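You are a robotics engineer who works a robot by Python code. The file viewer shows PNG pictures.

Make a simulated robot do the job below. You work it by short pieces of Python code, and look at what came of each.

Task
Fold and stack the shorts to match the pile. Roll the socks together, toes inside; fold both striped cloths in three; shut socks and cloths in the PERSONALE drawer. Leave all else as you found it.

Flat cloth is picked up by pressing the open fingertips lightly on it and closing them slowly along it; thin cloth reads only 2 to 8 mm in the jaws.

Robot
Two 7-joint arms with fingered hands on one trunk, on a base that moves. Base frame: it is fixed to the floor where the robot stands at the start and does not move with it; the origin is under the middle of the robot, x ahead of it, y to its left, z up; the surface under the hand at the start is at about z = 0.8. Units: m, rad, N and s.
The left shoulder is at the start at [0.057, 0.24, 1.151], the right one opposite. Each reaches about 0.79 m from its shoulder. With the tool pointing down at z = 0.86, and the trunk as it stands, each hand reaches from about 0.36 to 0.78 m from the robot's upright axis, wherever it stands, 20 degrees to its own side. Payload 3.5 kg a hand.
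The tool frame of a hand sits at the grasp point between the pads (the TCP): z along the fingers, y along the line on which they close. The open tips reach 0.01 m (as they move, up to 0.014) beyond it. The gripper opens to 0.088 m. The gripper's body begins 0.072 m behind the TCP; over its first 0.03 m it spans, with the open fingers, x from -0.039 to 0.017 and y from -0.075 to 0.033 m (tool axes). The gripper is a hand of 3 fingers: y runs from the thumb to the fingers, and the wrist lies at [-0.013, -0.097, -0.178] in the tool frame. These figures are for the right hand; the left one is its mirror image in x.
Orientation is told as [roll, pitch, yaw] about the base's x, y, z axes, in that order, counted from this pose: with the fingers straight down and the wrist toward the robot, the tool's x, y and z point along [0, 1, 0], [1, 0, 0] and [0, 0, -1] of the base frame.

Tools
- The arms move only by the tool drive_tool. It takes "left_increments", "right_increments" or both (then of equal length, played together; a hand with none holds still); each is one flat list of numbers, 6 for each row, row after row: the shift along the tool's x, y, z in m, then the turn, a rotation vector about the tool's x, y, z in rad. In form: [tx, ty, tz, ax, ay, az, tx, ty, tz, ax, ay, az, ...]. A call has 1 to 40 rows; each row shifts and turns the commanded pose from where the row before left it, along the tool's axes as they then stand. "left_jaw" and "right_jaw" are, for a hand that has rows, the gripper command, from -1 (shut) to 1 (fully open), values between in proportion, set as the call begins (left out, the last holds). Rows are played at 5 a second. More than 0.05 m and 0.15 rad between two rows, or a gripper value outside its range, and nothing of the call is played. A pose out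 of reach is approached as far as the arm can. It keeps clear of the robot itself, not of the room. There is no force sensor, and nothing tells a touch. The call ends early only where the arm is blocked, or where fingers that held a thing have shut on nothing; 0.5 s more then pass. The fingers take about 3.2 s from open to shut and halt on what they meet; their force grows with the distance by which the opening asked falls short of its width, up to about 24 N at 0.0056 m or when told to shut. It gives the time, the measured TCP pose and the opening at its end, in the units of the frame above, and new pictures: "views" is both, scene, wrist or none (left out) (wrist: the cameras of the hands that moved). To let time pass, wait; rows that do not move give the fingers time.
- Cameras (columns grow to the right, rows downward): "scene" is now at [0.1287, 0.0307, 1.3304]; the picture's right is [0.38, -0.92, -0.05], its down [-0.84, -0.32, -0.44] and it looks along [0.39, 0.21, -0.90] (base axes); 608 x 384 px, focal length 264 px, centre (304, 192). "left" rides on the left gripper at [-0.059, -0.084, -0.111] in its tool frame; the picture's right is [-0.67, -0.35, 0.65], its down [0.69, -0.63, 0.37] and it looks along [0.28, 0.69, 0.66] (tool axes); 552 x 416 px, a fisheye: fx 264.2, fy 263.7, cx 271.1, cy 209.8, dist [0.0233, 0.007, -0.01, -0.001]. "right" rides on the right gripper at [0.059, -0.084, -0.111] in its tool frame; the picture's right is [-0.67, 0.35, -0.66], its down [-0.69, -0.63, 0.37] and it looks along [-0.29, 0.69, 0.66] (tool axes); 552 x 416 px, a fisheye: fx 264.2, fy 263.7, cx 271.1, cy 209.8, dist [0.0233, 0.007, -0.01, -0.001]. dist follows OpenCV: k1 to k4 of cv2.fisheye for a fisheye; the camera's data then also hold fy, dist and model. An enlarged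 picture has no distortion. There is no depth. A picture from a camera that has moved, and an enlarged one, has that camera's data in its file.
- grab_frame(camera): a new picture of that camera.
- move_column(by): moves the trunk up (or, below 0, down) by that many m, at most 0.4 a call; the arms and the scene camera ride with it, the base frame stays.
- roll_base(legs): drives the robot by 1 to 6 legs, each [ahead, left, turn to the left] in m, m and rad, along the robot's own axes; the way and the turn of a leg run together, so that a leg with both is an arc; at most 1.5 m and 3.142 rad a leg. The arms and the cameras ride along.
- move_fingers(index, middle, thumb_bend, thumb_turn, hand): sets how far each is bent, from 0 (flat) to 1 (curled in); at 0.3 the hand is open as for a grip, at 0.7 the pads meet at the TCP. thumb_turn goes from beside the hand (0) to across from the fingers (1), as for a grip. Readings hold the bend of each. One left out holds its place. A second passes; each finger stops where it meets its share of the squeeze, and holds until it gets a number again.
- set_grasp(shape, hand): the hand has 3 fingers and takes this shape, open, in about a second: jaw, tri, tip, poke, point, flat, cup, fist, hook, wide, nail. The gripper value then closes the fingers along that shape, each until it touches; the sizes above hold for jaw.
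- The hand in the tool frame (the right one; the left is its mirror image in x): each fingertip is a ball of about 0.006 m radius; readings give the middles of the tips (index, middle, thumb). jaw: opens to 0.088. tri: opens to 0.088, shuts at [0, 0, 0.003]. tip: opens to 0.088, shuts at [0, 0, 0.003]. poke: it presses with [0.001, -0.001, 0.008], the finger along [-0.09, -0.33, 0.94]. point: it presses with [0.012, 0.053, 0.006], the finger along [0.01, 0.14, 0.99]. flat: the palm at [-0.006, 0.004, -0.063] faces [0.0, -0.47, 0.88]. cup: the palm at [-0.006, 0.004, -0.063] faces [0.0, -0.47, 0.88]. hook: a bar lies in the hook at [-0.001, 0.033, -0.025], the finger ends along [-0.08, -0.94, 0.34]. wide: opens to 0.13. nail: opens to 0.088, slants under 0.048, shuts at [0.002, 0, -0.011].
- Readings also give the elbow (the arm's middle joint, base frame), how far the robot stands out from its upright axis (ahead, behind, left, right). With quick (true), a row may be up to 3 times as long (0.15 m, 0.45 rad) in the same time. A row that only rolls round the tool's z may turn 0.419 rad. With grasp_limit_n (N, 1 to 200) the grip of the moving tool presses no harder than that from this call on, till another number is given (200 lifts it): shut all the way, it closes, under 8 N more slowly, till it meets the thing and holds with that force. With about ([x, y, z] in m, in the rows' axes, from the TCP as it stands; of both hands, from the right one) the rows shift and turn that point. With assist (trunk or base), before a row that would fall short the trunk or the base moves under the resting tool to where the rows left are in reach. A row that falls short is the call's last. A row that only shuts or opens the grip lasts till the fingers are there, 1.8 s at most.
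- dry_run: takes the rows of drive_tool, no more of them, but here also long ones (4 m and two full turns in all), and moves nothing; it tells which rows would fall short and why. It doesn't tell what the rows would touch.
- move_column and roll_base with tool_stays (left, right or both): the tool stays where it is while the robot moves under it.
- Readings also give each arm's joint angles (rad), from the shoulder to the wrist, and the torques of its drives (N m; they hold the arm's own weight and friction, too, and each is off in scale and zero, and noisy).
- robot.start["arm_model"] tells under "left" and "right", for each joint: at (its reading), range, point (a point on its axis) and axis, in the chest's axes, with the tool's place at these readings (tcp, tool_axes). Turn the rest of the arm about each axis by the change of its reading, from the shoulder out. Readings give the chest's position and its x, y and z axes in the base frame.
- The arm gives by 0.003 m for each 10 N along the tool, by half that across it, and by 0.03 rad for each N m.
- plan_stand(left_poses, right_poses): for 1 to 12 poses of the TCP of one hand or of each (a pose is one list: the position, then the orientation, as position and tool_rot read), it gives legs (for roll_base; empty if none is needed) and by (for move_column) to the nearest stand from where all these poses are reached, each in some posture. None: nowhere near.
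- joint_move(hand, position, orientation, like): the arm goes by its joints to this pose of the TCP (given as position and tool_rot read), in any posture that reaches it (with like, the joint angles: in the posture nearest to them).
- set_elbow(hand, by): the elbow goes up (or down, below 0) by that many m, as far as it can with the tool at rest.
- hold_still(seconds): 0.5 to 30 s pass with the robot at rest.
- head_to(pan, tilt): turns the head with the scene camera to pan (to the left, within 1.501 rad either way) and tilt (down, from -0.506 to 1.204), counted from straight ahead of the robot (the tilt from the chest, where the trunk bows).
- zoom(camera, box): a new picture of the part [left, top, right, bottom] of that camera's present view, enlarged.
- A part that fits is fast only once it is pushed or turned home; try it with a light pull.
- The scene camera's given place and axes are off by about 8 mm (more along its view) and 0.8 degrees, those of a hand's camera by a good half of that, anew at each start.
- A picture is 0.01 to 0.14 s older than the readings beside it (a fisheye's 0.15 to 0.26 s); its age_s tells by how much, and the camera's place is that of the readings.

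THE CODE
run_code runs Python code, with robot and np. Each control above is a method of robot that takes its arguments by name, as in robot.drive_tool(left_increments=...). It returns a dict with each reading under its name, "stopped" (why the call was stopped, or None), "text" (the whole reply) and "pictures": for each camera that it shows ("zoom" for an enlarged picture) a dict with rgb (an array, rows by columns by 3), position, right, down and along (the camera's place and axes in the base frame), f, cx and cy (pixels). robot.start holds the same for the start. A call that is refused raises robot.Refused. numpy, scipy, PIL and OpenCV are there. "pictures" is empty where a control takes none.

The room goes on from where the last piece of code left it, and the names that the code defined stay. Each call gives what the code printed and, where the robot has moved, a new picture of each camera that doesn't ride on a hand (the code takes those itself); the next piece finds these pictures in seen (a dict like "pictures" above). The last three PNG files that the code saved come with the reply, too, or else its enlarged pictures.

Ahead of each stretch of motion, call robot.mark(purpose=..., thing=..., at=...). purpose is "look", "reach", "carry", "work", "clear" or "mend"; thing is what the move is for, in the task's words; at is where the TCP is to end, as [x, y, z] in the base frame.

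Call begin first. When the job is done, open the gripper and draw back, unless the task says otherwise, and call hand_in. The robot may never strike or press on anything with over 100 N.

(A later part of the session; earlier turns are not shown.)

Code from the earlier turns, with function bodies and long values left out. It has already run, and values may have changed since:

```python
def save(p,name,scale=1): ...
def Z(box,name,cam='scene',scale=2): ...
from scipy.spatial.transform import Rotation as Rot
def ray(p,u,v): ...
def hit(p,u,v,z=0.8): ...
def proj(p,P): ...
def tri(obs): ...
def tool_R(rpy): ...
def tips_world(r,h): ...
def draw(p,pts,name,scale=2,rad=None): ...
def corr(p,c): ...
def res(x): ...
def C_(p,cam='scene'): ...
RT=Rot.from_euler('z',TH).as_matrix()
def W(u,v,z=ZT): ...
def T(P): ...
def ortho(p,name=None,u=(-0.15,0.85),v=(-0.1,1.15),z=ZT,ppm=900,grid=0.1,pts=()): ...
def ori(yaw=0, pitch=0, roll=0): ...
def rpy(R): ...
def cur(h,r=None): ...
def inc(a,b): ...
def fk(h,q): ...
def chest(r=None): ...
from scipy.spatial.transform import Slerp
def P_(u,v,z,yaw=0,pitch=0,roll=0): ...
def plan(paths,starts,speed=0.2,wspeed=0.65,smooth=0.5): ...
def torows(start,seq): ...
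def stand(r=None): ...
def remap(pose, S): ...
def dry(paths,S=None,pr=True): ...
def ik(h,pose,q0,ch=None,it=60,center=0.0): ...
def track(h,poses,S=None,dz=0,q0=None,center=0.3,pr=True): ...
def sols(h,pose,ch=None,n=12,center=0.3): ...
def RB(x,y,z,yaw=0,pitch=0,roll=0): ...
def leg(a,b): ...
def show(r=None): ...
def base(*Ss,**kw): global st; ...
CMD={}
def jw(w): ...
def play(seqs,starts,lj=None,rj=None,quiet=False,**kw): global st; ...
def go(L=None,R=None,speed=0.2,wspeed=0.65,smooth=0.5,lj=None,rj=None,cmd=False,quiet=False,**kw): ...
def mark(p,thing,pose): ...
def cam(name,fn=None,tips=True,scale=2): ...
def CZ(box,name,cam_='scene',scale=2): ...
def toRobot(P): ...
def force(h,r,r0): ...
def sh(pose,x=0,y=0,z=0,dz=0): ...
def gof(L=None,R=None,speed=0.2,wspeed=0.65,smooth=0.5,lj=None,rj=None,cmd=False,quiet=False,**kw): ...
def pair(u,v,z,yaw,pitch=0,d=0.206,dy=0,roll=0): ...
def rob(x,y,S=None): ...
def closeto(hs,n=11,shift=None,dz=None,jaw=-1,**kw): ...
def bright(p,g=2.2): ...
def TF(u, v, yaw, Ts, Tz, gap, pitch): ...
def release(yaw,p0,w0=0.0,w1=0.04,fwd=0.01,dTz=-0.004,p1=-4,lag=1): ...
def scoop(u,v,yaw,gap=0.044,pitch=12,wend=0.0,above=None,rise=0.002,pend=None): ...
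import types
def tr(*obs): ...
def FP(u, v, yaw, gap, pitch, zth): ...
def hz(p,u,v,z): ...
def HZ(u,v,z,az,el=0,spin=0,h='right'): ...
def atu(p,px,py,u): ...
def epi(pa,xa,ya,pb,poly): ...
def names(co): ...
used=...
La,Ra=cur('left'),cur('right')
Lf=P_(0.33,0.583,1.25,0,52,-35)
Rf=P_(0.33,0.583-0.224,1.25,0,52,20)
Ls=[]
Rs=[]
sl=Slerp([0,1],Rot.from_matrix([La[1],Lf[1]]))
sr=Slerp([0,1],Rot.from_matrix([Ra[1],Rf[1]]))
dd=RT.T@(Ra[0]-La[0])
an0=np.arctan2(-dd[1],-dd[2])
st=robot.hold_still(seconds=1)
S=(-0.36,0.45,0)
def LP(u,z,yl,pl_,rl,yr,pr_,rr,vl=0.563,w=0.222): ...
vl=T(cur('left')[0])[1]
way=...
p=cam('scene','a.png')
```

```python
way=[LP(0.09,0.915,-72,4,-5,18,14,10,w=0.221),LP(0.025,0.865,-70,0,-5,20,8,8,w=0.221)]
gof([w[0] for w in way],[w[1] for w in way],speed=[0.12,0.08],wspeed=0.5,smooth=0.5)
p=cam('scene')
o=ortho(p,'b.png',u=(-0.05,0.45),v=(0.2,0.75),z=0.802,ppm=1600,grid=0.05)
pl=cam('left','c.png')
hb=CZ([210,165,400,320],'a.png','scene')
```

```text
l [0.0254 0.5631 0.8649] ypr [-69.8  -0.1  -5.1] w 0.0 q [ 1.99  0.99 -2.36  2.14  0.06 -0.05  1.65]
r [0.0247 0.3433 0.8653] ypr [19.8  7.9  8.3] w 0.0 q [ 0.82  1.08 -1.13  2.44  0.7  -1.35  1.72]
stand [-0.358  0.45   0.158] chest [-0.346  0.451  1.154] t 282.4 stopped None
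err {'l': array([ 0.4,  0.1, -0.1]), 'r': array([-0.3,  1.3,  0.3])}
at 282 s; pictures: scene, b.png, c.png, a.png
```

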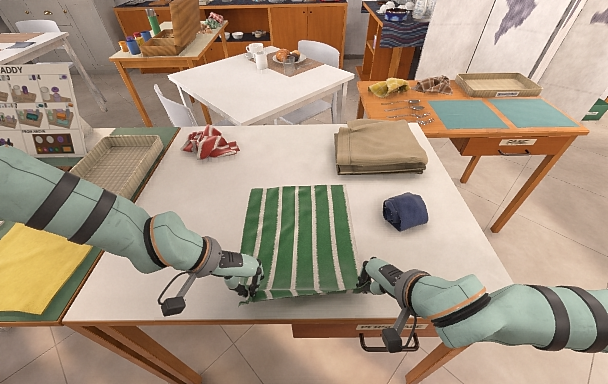

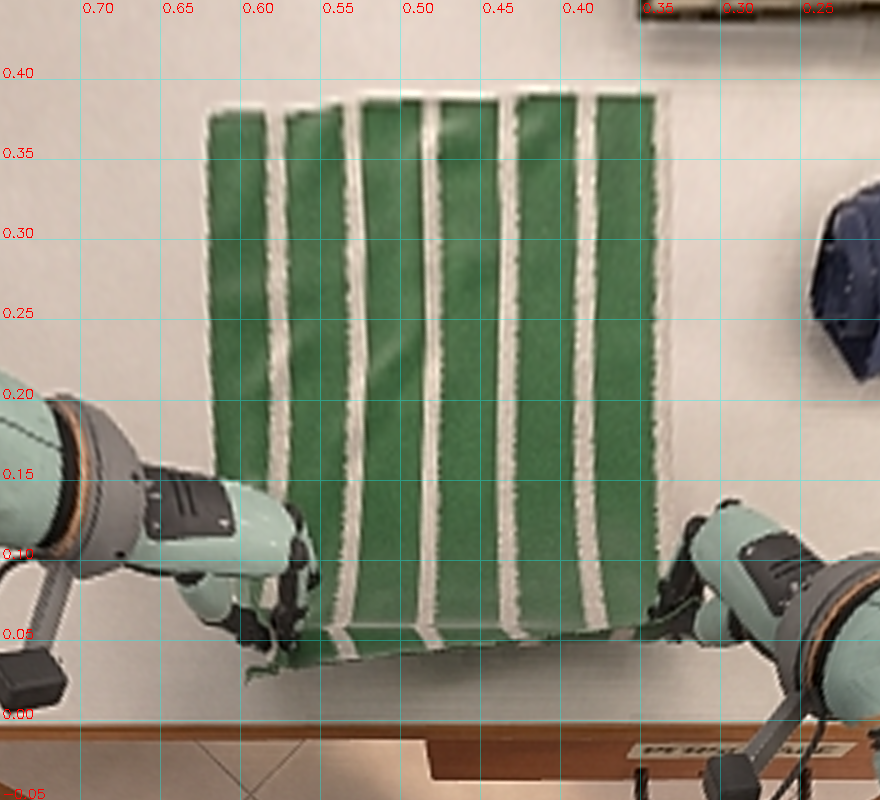

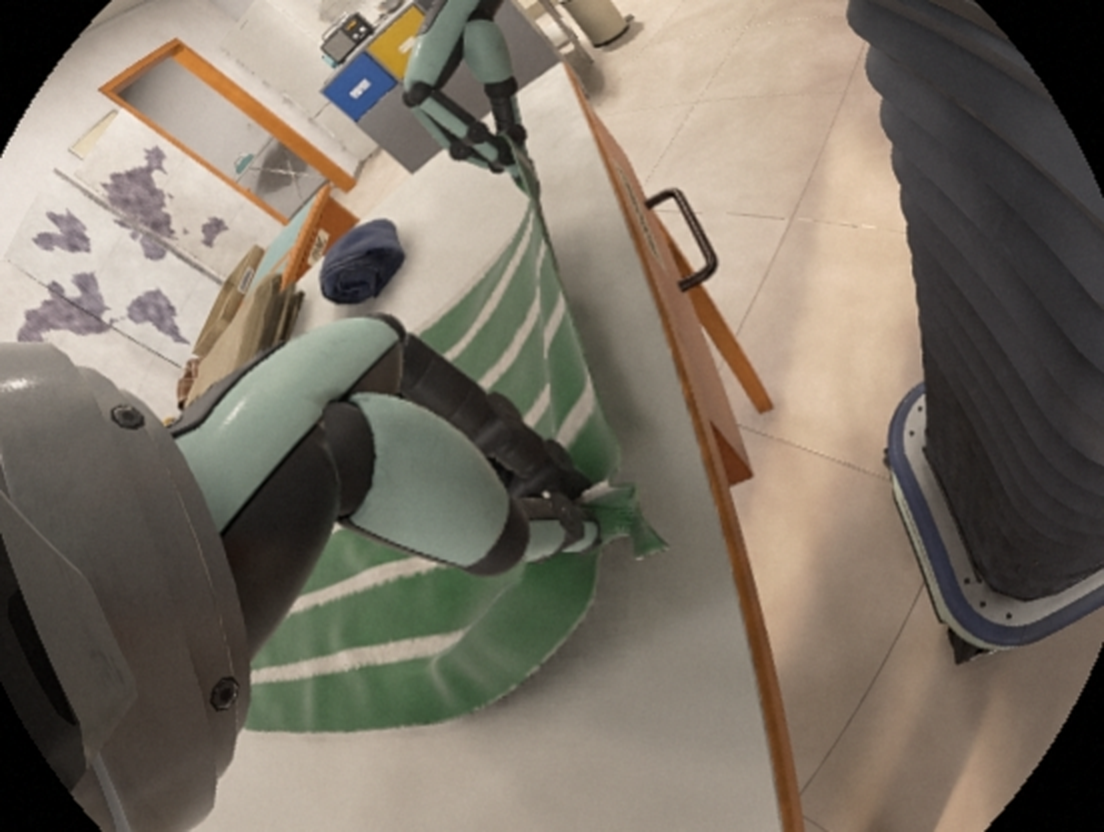

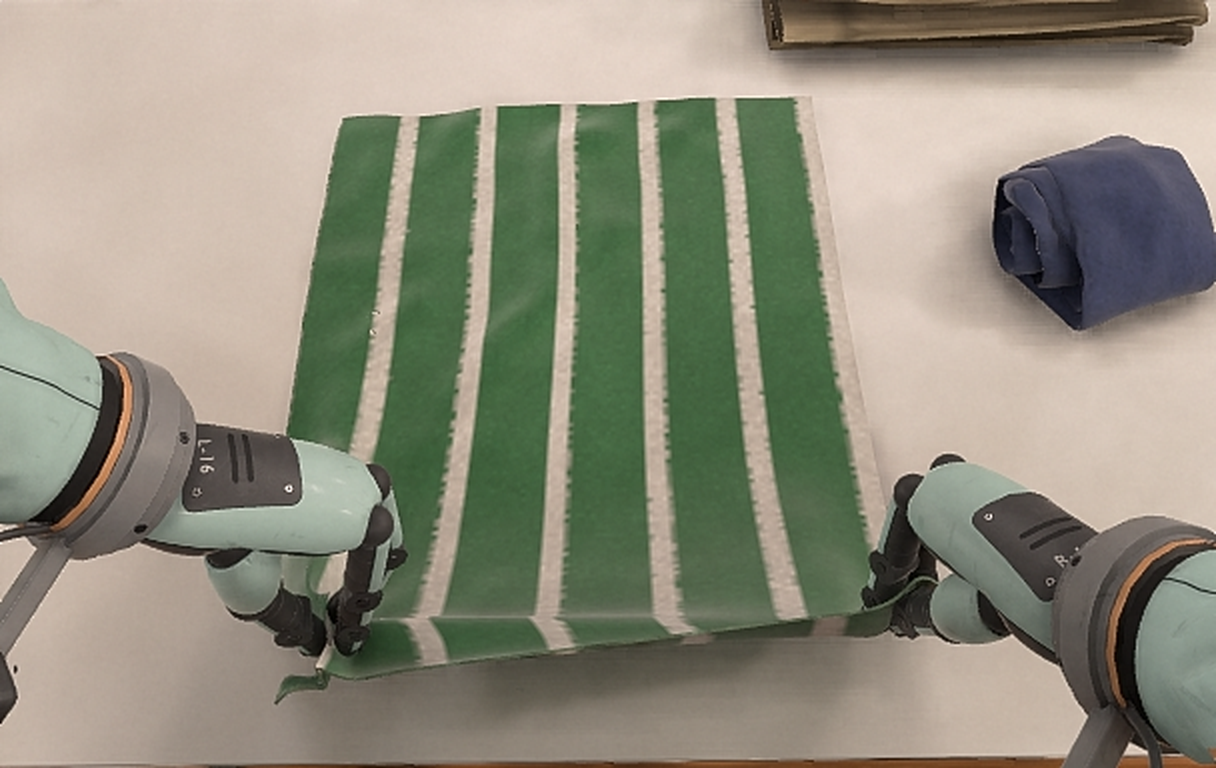

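```python
Ls=[P_(0.065,0.565,0.888,-65,0,-15),P_(0.115,0.567,0.893,-58,-4,-25),P_(0.17,0.569,0.85,-52,-8,-33),P_(0.214,0.569,0.824,-50,-10,-35)]
Rs=[P_(0.068,0.345,0.892,18,0,8),P_(0.122,0.347,0.902,14,-10,8),P_(0.185,0.348,0.853,8,-20,8),P_(0.231,0.348,0.824,5,-25,8)]
track('left',Ls)
mark('work','green striped cloth',Rs[-1])
gof(Ls,Rs,speed=0.1,wspeed=0.5,smooth=0.5)
p=cam('scene')
o=ortho(p,'b.png',u=(0.0,0.45),v=(0.25,0.7),z=0.805,ppm=2000,grid=0.05)
pl=cam('left','c.png')
hb=CZ([215,165,395,300],'a.png','scene')
```

```text
l [ 1.95  1.02 -2.27  1.92 -0.24  0.31  1.94] err 0.000 0.000 elbow [0.05 0.59 1.26] wrist [0.21 0.48 1.06]
l [ 1.67  1.03 -1.87  1.62 -0.77  0.71  2.37] err 0.000 0.000 elbow [0.05 0.61 1.2 ] wrist [0.27 0.51 1.06]
l [ 1.42  0.83 -1.61  1.16 -0.93  1.03  2.34] err 0.000 0.000 elbow [0.08 0.58 1.12] wrist [0.33 0.54 1.  ]
l [ 1.33  0.57 -1.4   0.65 -1.15  1.34  2.17] err 0.000 0.000 elbow [0.11 0.52 1.08] wrist [0.38 0.55 0.98]
l [0.2143 0.5687 0.825 ] ypr [-50.4 -10.1 -34.8] w 0.0 q [ 1.58  0.54 -2.2   0.72 -0.24  1.19  1.94]
r [0.231  0.3485 0.8243] ypr [  5.3 -25.1   8.3] w 0.0 q [ 1.28  0.58 -1.14  1.1   1.66 -1.42  1.14]
stand [-0.358  0.45   0.158] chest [-0.345  0.451  1.155] t 285.6 stopped None
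err {'l': array([ 0.3, -0.3,  1. ]), 'r': array([0. , 0.5, 0.3])}
at 286 s; pictures: scene, b.png, c.png, a.png
```

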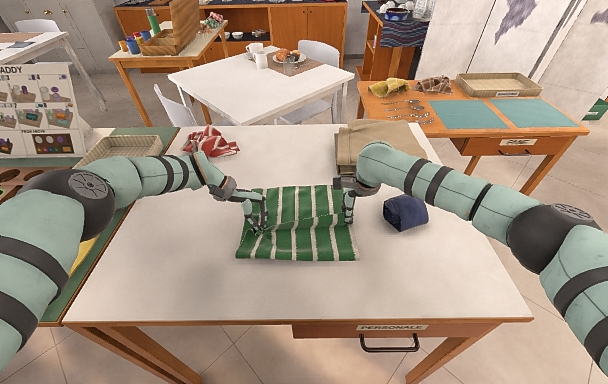

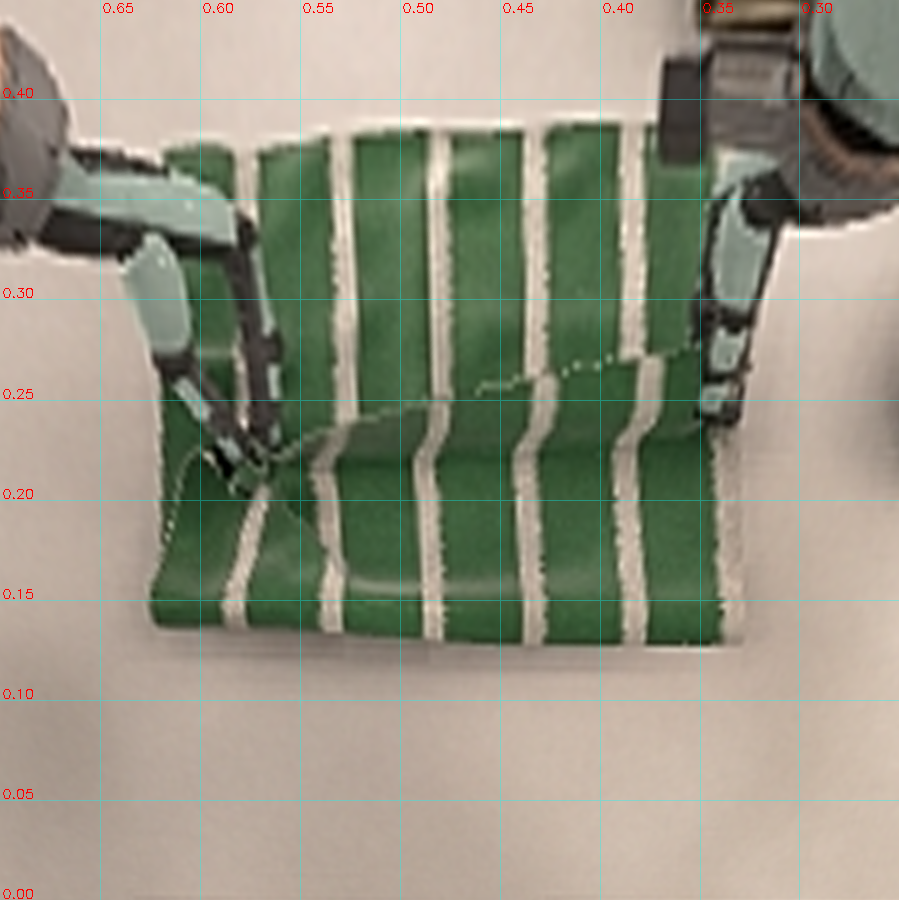

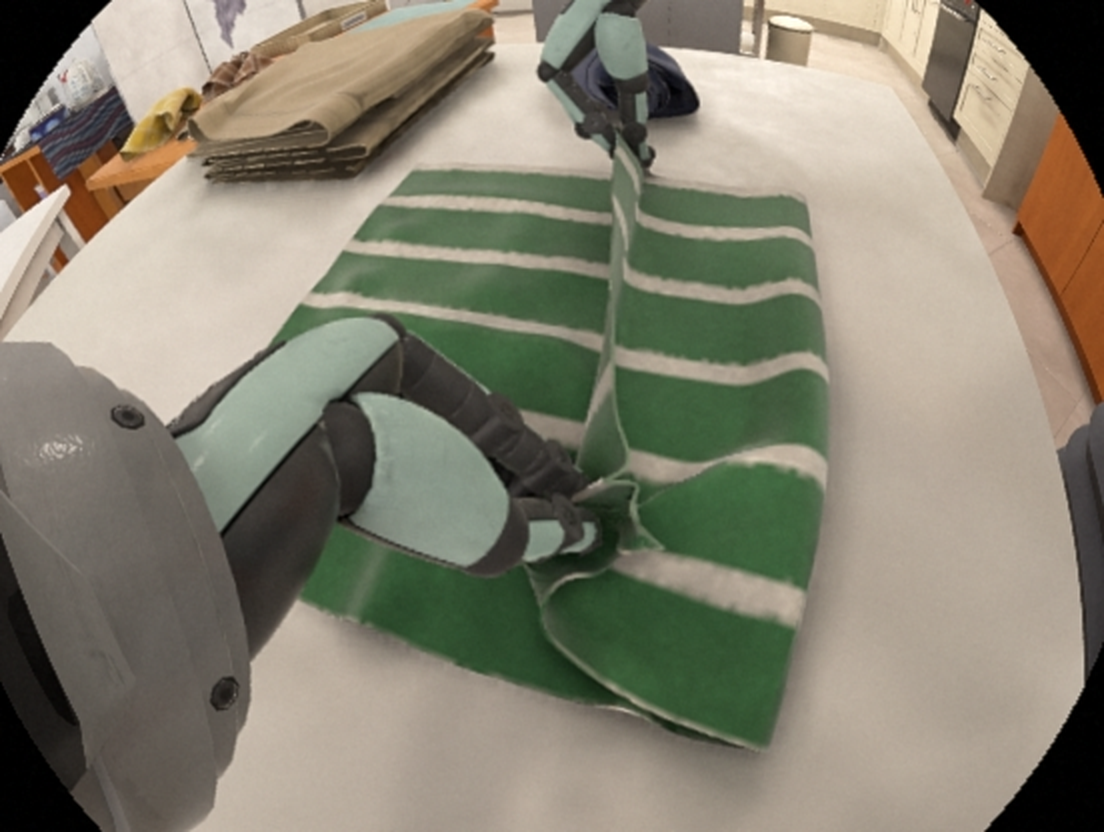

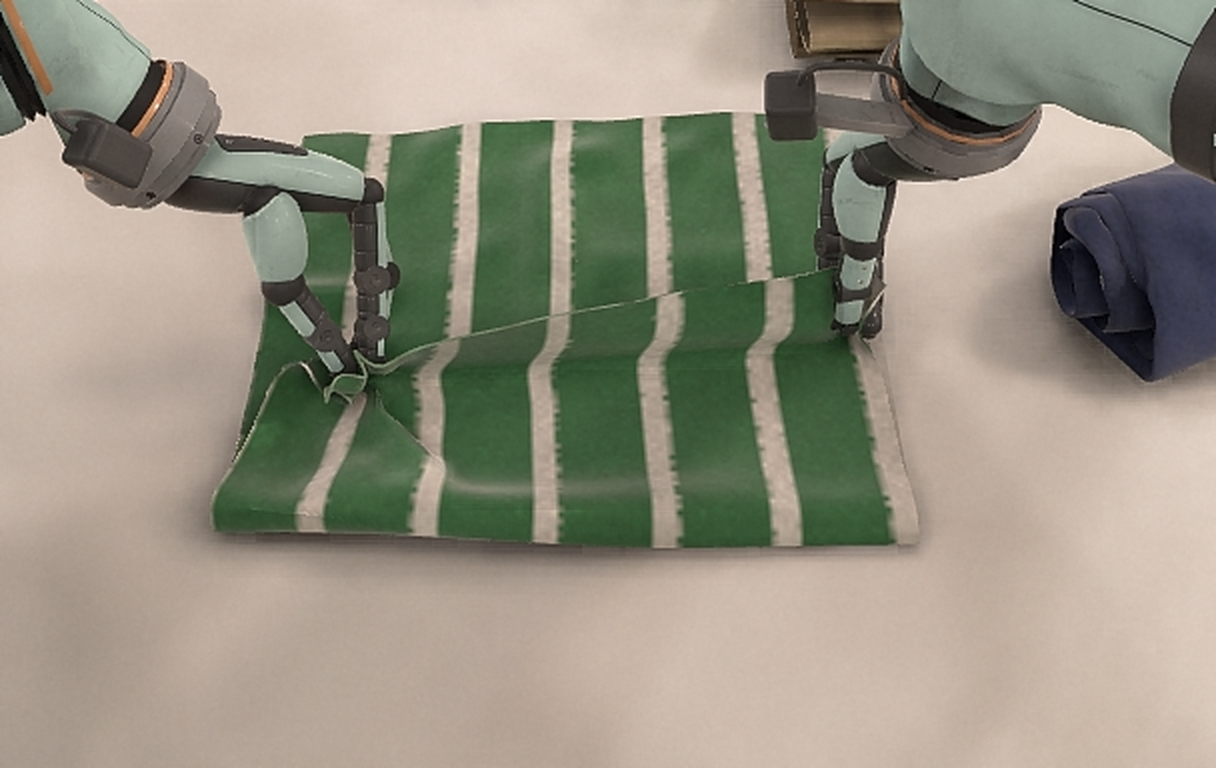

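```python
Ls=[P_(0.165,0.568,0.86,-50,-8,-33),P_(0.105,0.567,0.888,-48,-5,-28),P_(0.075,0.566,0.886,-46,-4,-26),P_(0.135,0.567,0.848,-44,-10,-32),P_(0.176,0.567,0.823,-42,-14,-35)]
Rs=[P_(0.183,0.349,0.858,6,-20,8),P_(0.128,0.349,0.897,10,-12,8),P_(0.103,0.349,0.897,10,-10,8),P_(0.172,0.350,0.852,7,-20,8),P_(0.217,0.350,0.823,5,-27,8)]
mark('mend','green striped cloth',Rs[-1])
gof(Ls,Rs,speed=0.1,wspeed=0.5,smooth=0.3)
p=cam('scene')
o=ortho(p,'b.png',u=(0.0,0.45),v=(0.25,0.7),z=0.805,ppm=2000,grid=0.05)
pl=cam('left','c.png')
hb=CZ([215,165,395,300],'a.png','scene')
```

```text
l [0.1749 0.5671 0.823 ] ypr [-41.9 -13.6 -35.2] w 0.0 q [ 1.69  0.69 -2.25  1.16 -0.11  0.8   2.16]
r [0.2166 0.3501 0.8233] ypr [  5. -27.   8.] w 0.0 q [ 1.28  0.6  -1.16  1.15  1.69 -1.45  1.19]
stand [-0.358  0.45   0.158] chest [-0.345  0.451  1.155] t 289.5 stopped None
err {'l': array([-1.1,  0.1,  0. ]), 'r': array([-0.4,  0.1,  0.3])}
at 289 s; pictures: scene, b.png, c.png, a.png
```

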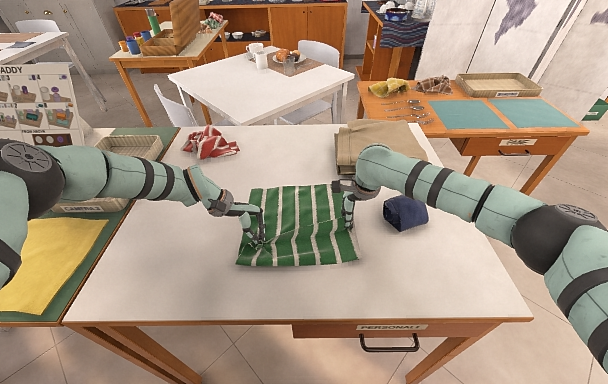

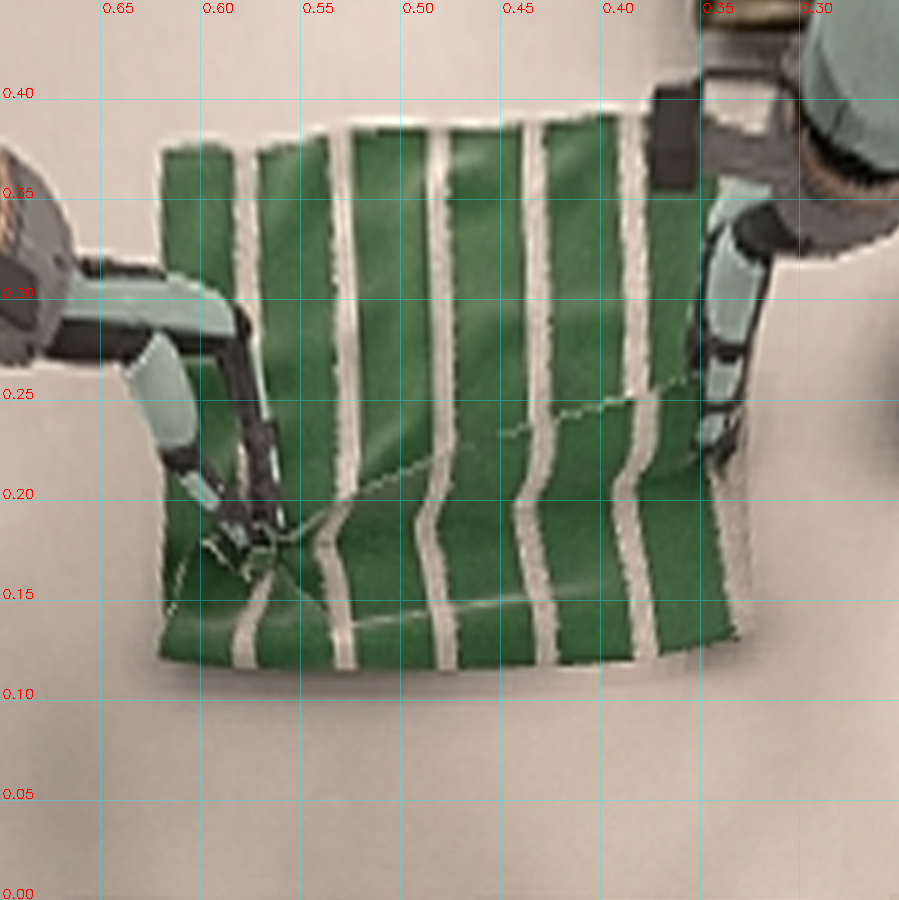

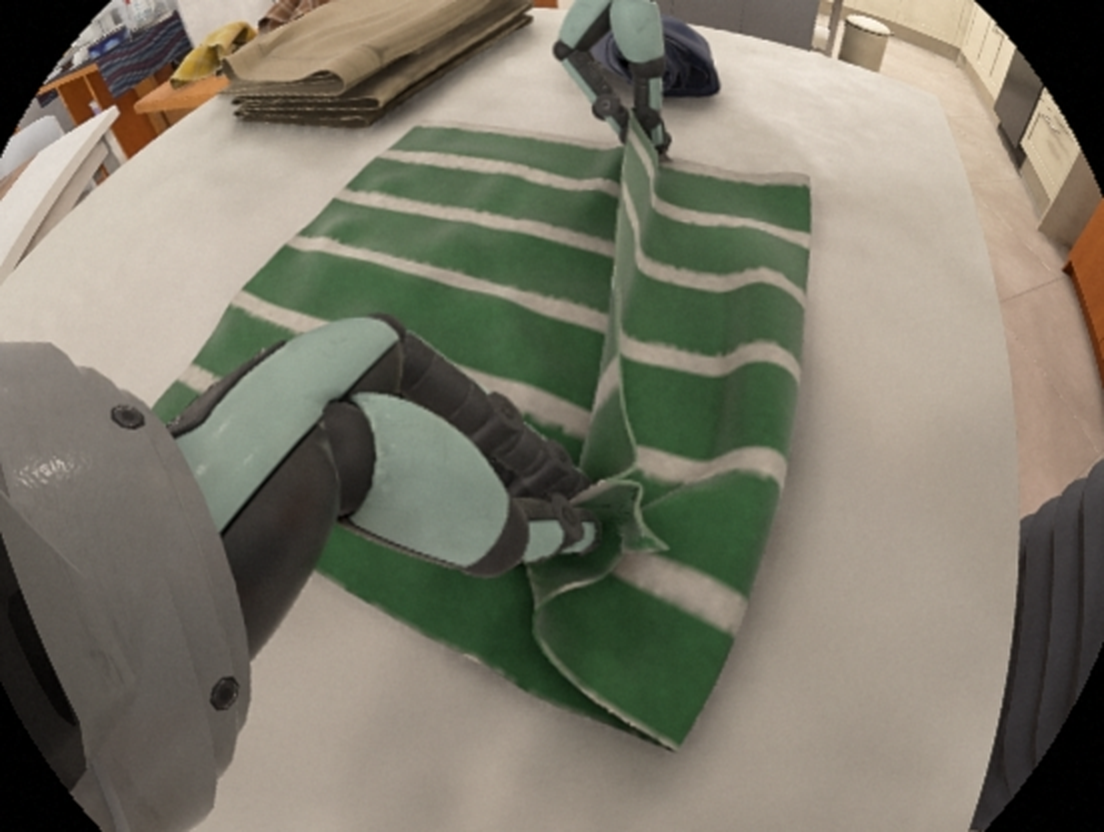

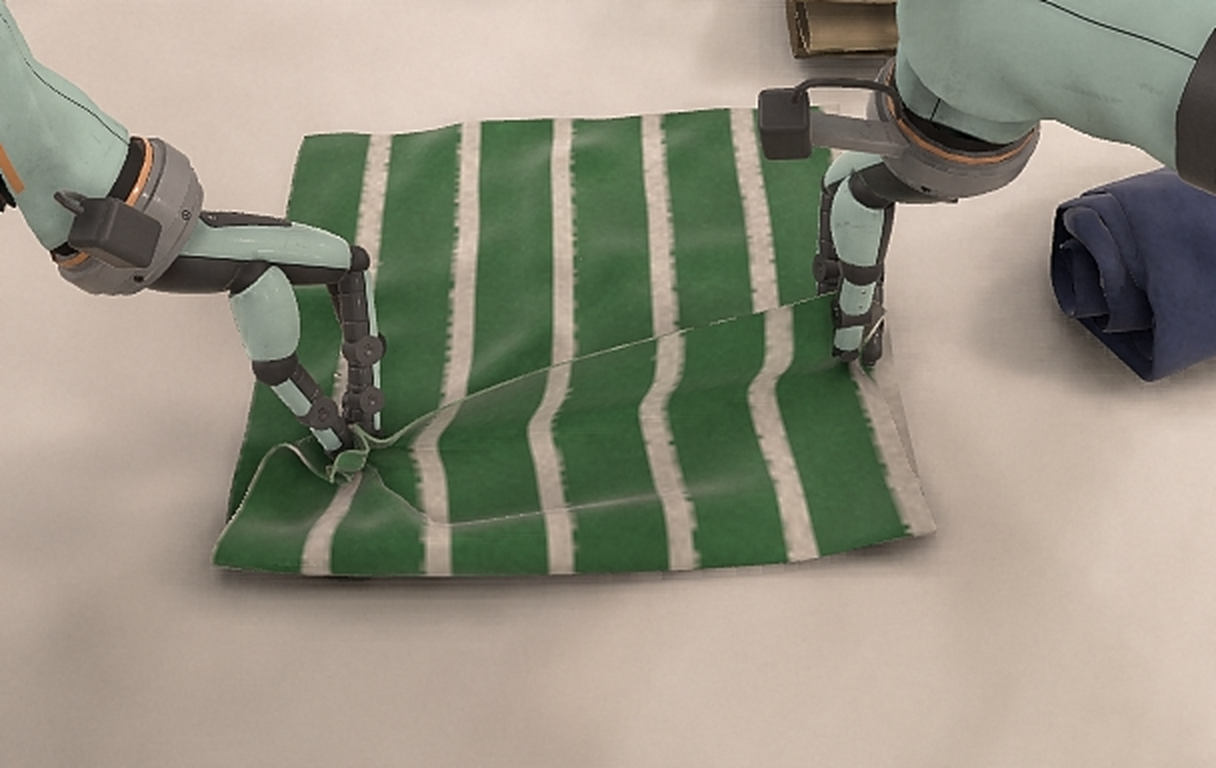

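```python
print(dry({'left':[P_(0.30,0.604,0.87,-8,0),P_(0.346,0.604,0.81,-8,0)],'right':[P_(0.30,0.349,0.87,8,0),P_(0.361,0.349,0.81,8,0)]},pr=False))
La,Ra=CMD['left'],CMD['right']
def mv(pose,du=0,dv=0,dz=0): return (pose[0]+RT@np.array([du,dv,dz]),pose[1])
sL=[mv(La,0.001*i*i/3,0.0015*i,0.0012*i) for i in range(1,8)]
sR=[mv(Ra,0.0028*i,0,0.0012*i) for i in range(1,8)]
mark('clear','green striped cloth',P_(0.30,0.349,0.87))
play({'left':sL,'right':sR},dict(CMD),lj=jw(0.042),rj=jw(0.042),quiet=True)
hb=CZ([215,165,395,300],'c.png','scene')
gof([P_(0.235,0.59,0.85,-35,-10,-25),P_(0.315,0.604,0.865,-8,0)],[P_(0.27,0.35,0.85,6,-18,5),P_(0.325,0.349,0.865,8,0)],speed=0.12,smooth=0.4,cmd=True)
p=cam('scene')
o=ortho(p,'b.png',u=(0.0,0.45),v=(0.25,0.7),z=0.805,ppm=2000,grid=0.05)
hb=CZ([215,165,395,300],'a.png','scene')
```

```text
left hand would fall short: row 1, 2 (row 1: joint 3, 7 at its end (1 is at the shoulder); short by 0.031 m and 0.192 rad; another posture of the arm reaches the last pose; with assist the robot looks for a place from which the rows are in reach)
NOT RUN (9 rows): left hand would fall short: row 8 (row 8: joint 3, 7 at its end (1 is at the shoulder); short by 0.01 m and 0.087 rad; another posture of the arm reaches the last pose; with assist the robot looks for a place from which the rows are in reach)
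Traceback (most recent call last):
  File "code122", line 9, in <module>
    gof([P_(0.235,0.59,0.85,-35,-10,-25),P_(0.315,0.604,0.865,-8,0)],[P_(0.27,0.35,0.85,6,-18,5),P_(0.325,0.349,0.865,8,0)],speed=0.12,smooth=0.4,cmd=True)
    ~~~^^^^^^^^^^^^^^^^^^^^^^^^^^^^^^^^^^^^^^^^^^^^^^^^^^^^^^^^^^^^^^^^^^^^^^^^^^^^^^^^^^^^^^^^^^^^^^^^^^^^^^^^^^^^^^^^^^^^^^^^^^^^^^^^^^^^^^^^^^^^^^^^^^^^
  File "code34", line 10, in gof
    if 'every row' not in t: print('NOT RUN (%d rows):'%n,t); raise SystemExit
                                                              ^^^^^^^^^^^^^^^^
SystemExit
at 292 s; pictures: scene, c.png
```

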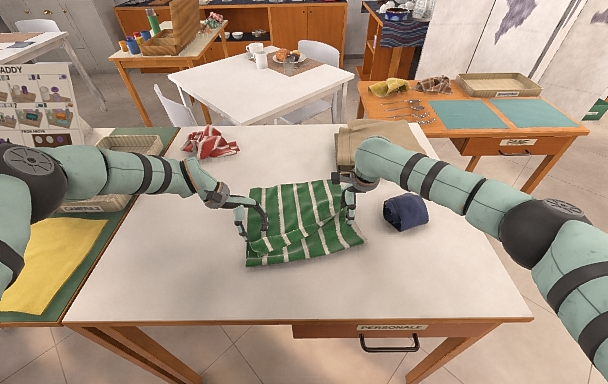

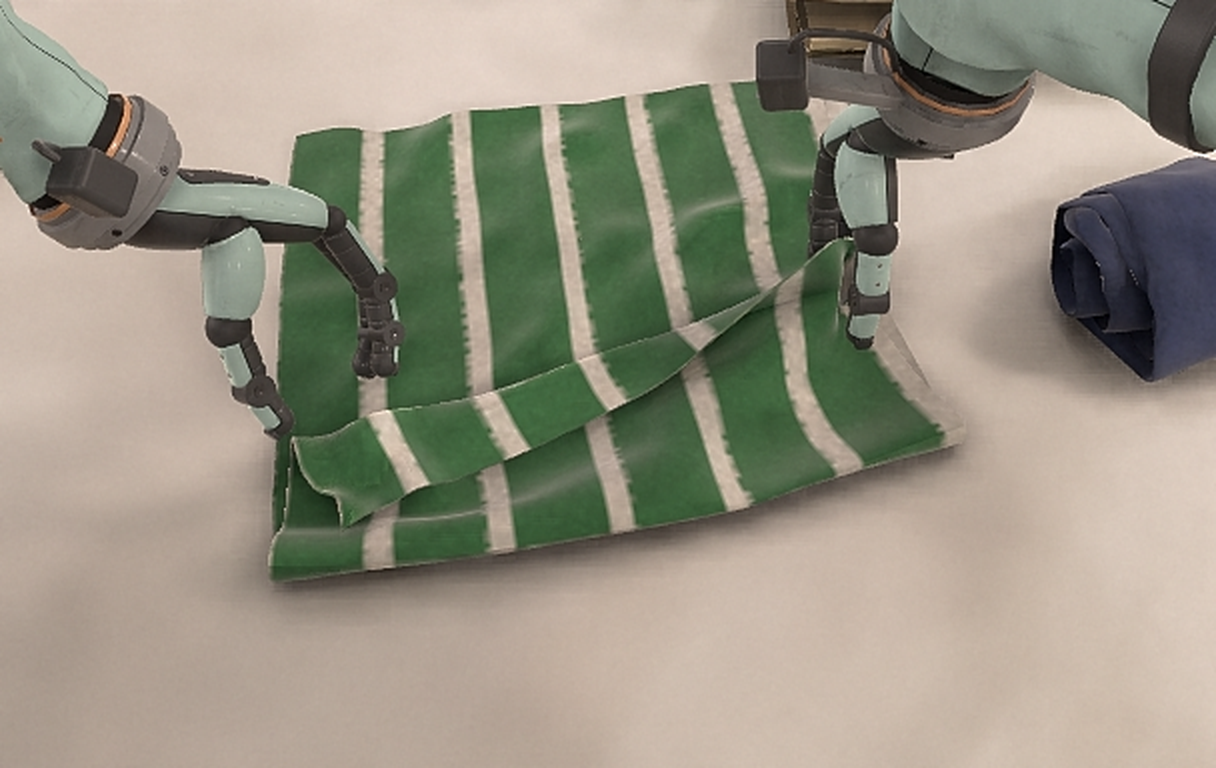

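```python
show()
p=cam('scene')
o=ortho(p,'b.png',u=(0.0,0.47),v=(0.23,0.7),z=0.805,ppm=2000,grid=0.05)
pl=cam('left','c.png'); pr=cam('right','a.png')
print(T(tips_world(st,'left')).round(3),T(tips_world(st,'right')).round(3))
```

```text
l [0.1919 0.5783 0.8304] ypr [-41.8 -14.  -34.9] w 0.0422 q [ 1.67  0.69 -2.22  1.06 -0.2   0.9   2.18]
r [0.2358 0.3493 0.83  ] ypr [  4.8 -27.    7.7] w 0.0427 q [ 1.31  0.55 -1.14  1.02  1.71 -1.46  1.12]
stand [-0.358  0.45   0.158] chest [-0.345  0.452  1.155] t 291.8 stopped None
[[0.208 0.556 0.824]
 [0.214 0.567 0.815]
 [0.17  0.596 0.835]] [[0.258 0.356 0.815]
 [0.259 0.343 0.814]
 [0.211 0.348 0.84 ]]
at 292 s; pictures: b.png, c.png, a.png
```

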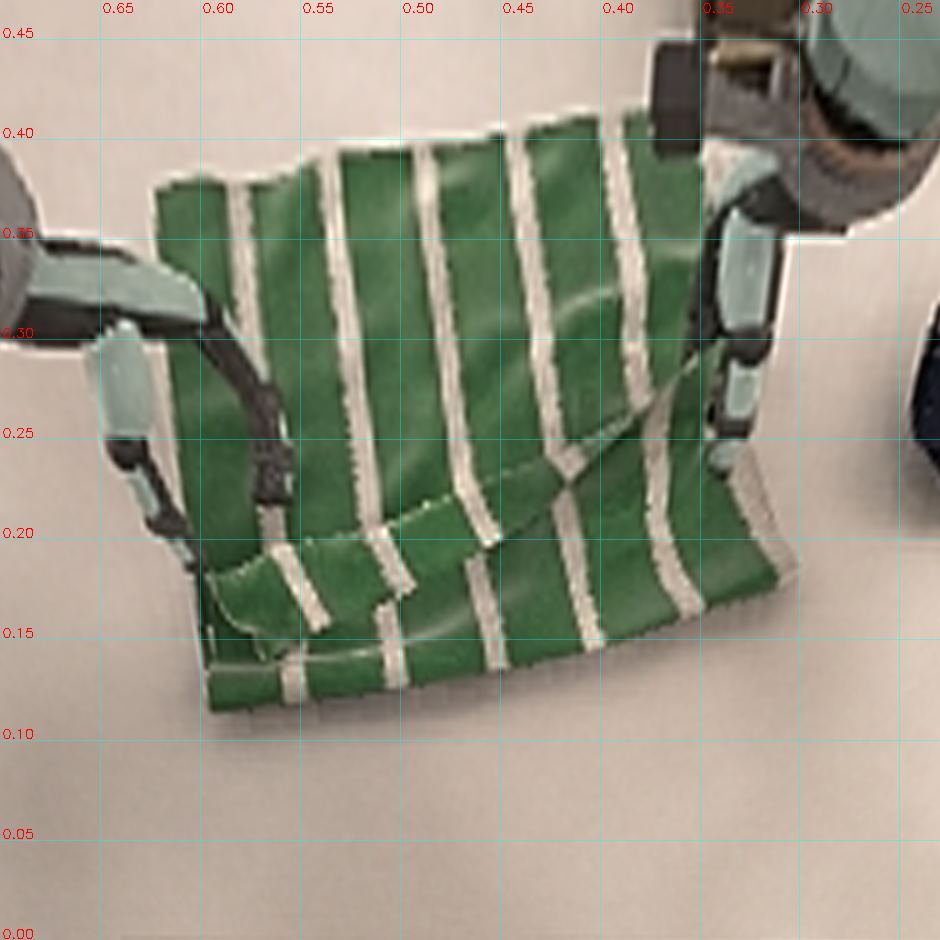

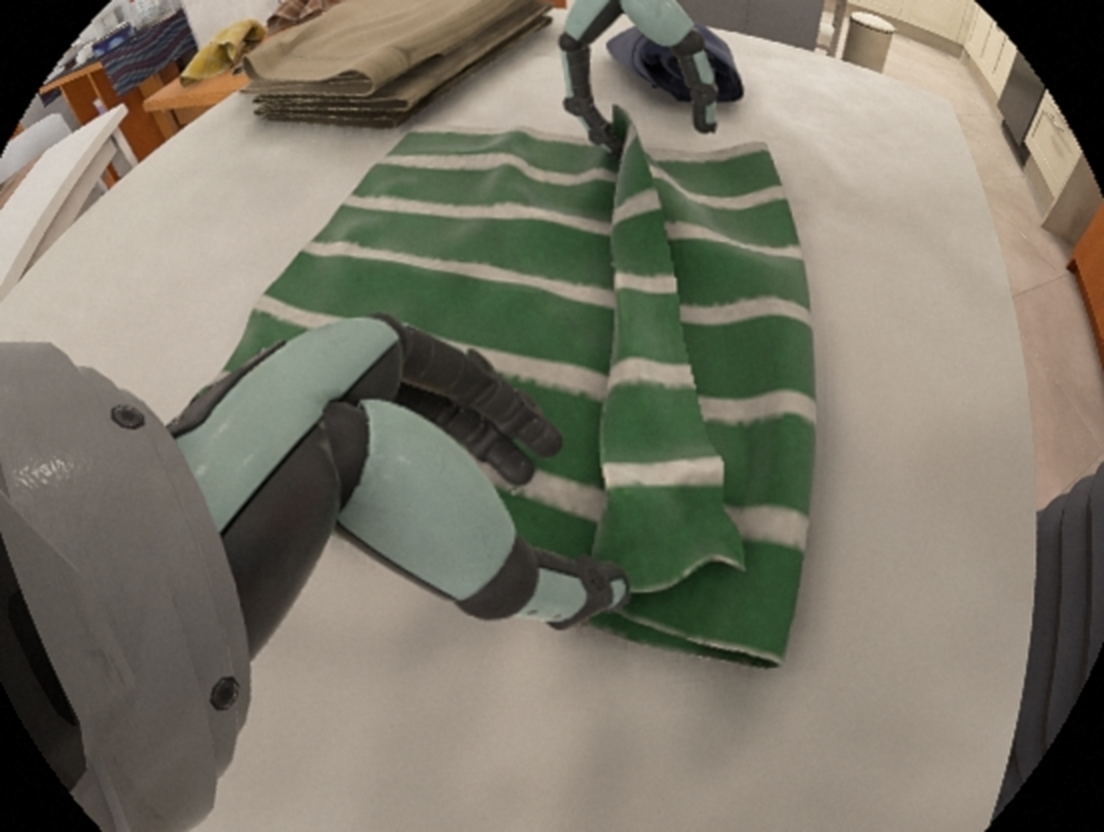

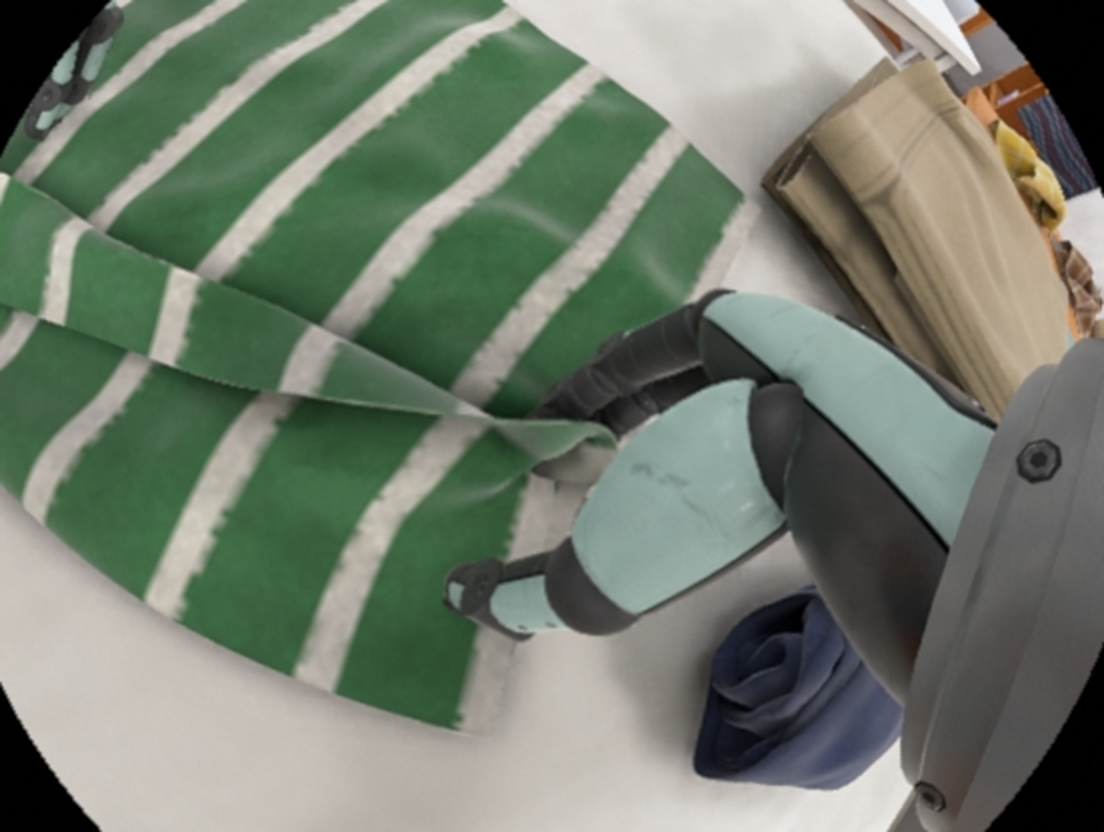

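```python
show()
rb=CZ([215,160,345,290],'a.png','right')
l1=CZ([270,20,380,110],'b.png','left')
l2=CZ([270,200,420,350],'c.png','left')
print(st['right_fingertips'],st['left_fingertips'])
```

```text
l [0.1919 0.5783 0.8304] ypr [-41.8 -14.  -34.9] w 0.0422 q [ 1.67  0.69 -2.22  1.06 -0.2   0.9   2.18]
r [0.2358 0.3493 0.83  ] ypr [  4.8 -27.    7.7] w 0.0427 q [ 1.31  0.55 -1.14  1.02  1.71 -1.46  1.12]
stand [-0.358  0.45   0.158] chest [-0.345  0.452  1.155] t 291.8 stopped None
[[0.0047, 0.027, 0.0033], [-0.009, 0.0273, 0.0024], [0.0003, -0.027, 0.0026]] [[-0.005, 0.0277, 0.0028], [0.01, 0.0272, 0.0035], [0.0001, -0.0288, 0.003]]
at 292 s; pictures: a.png, b.png, c.png
```

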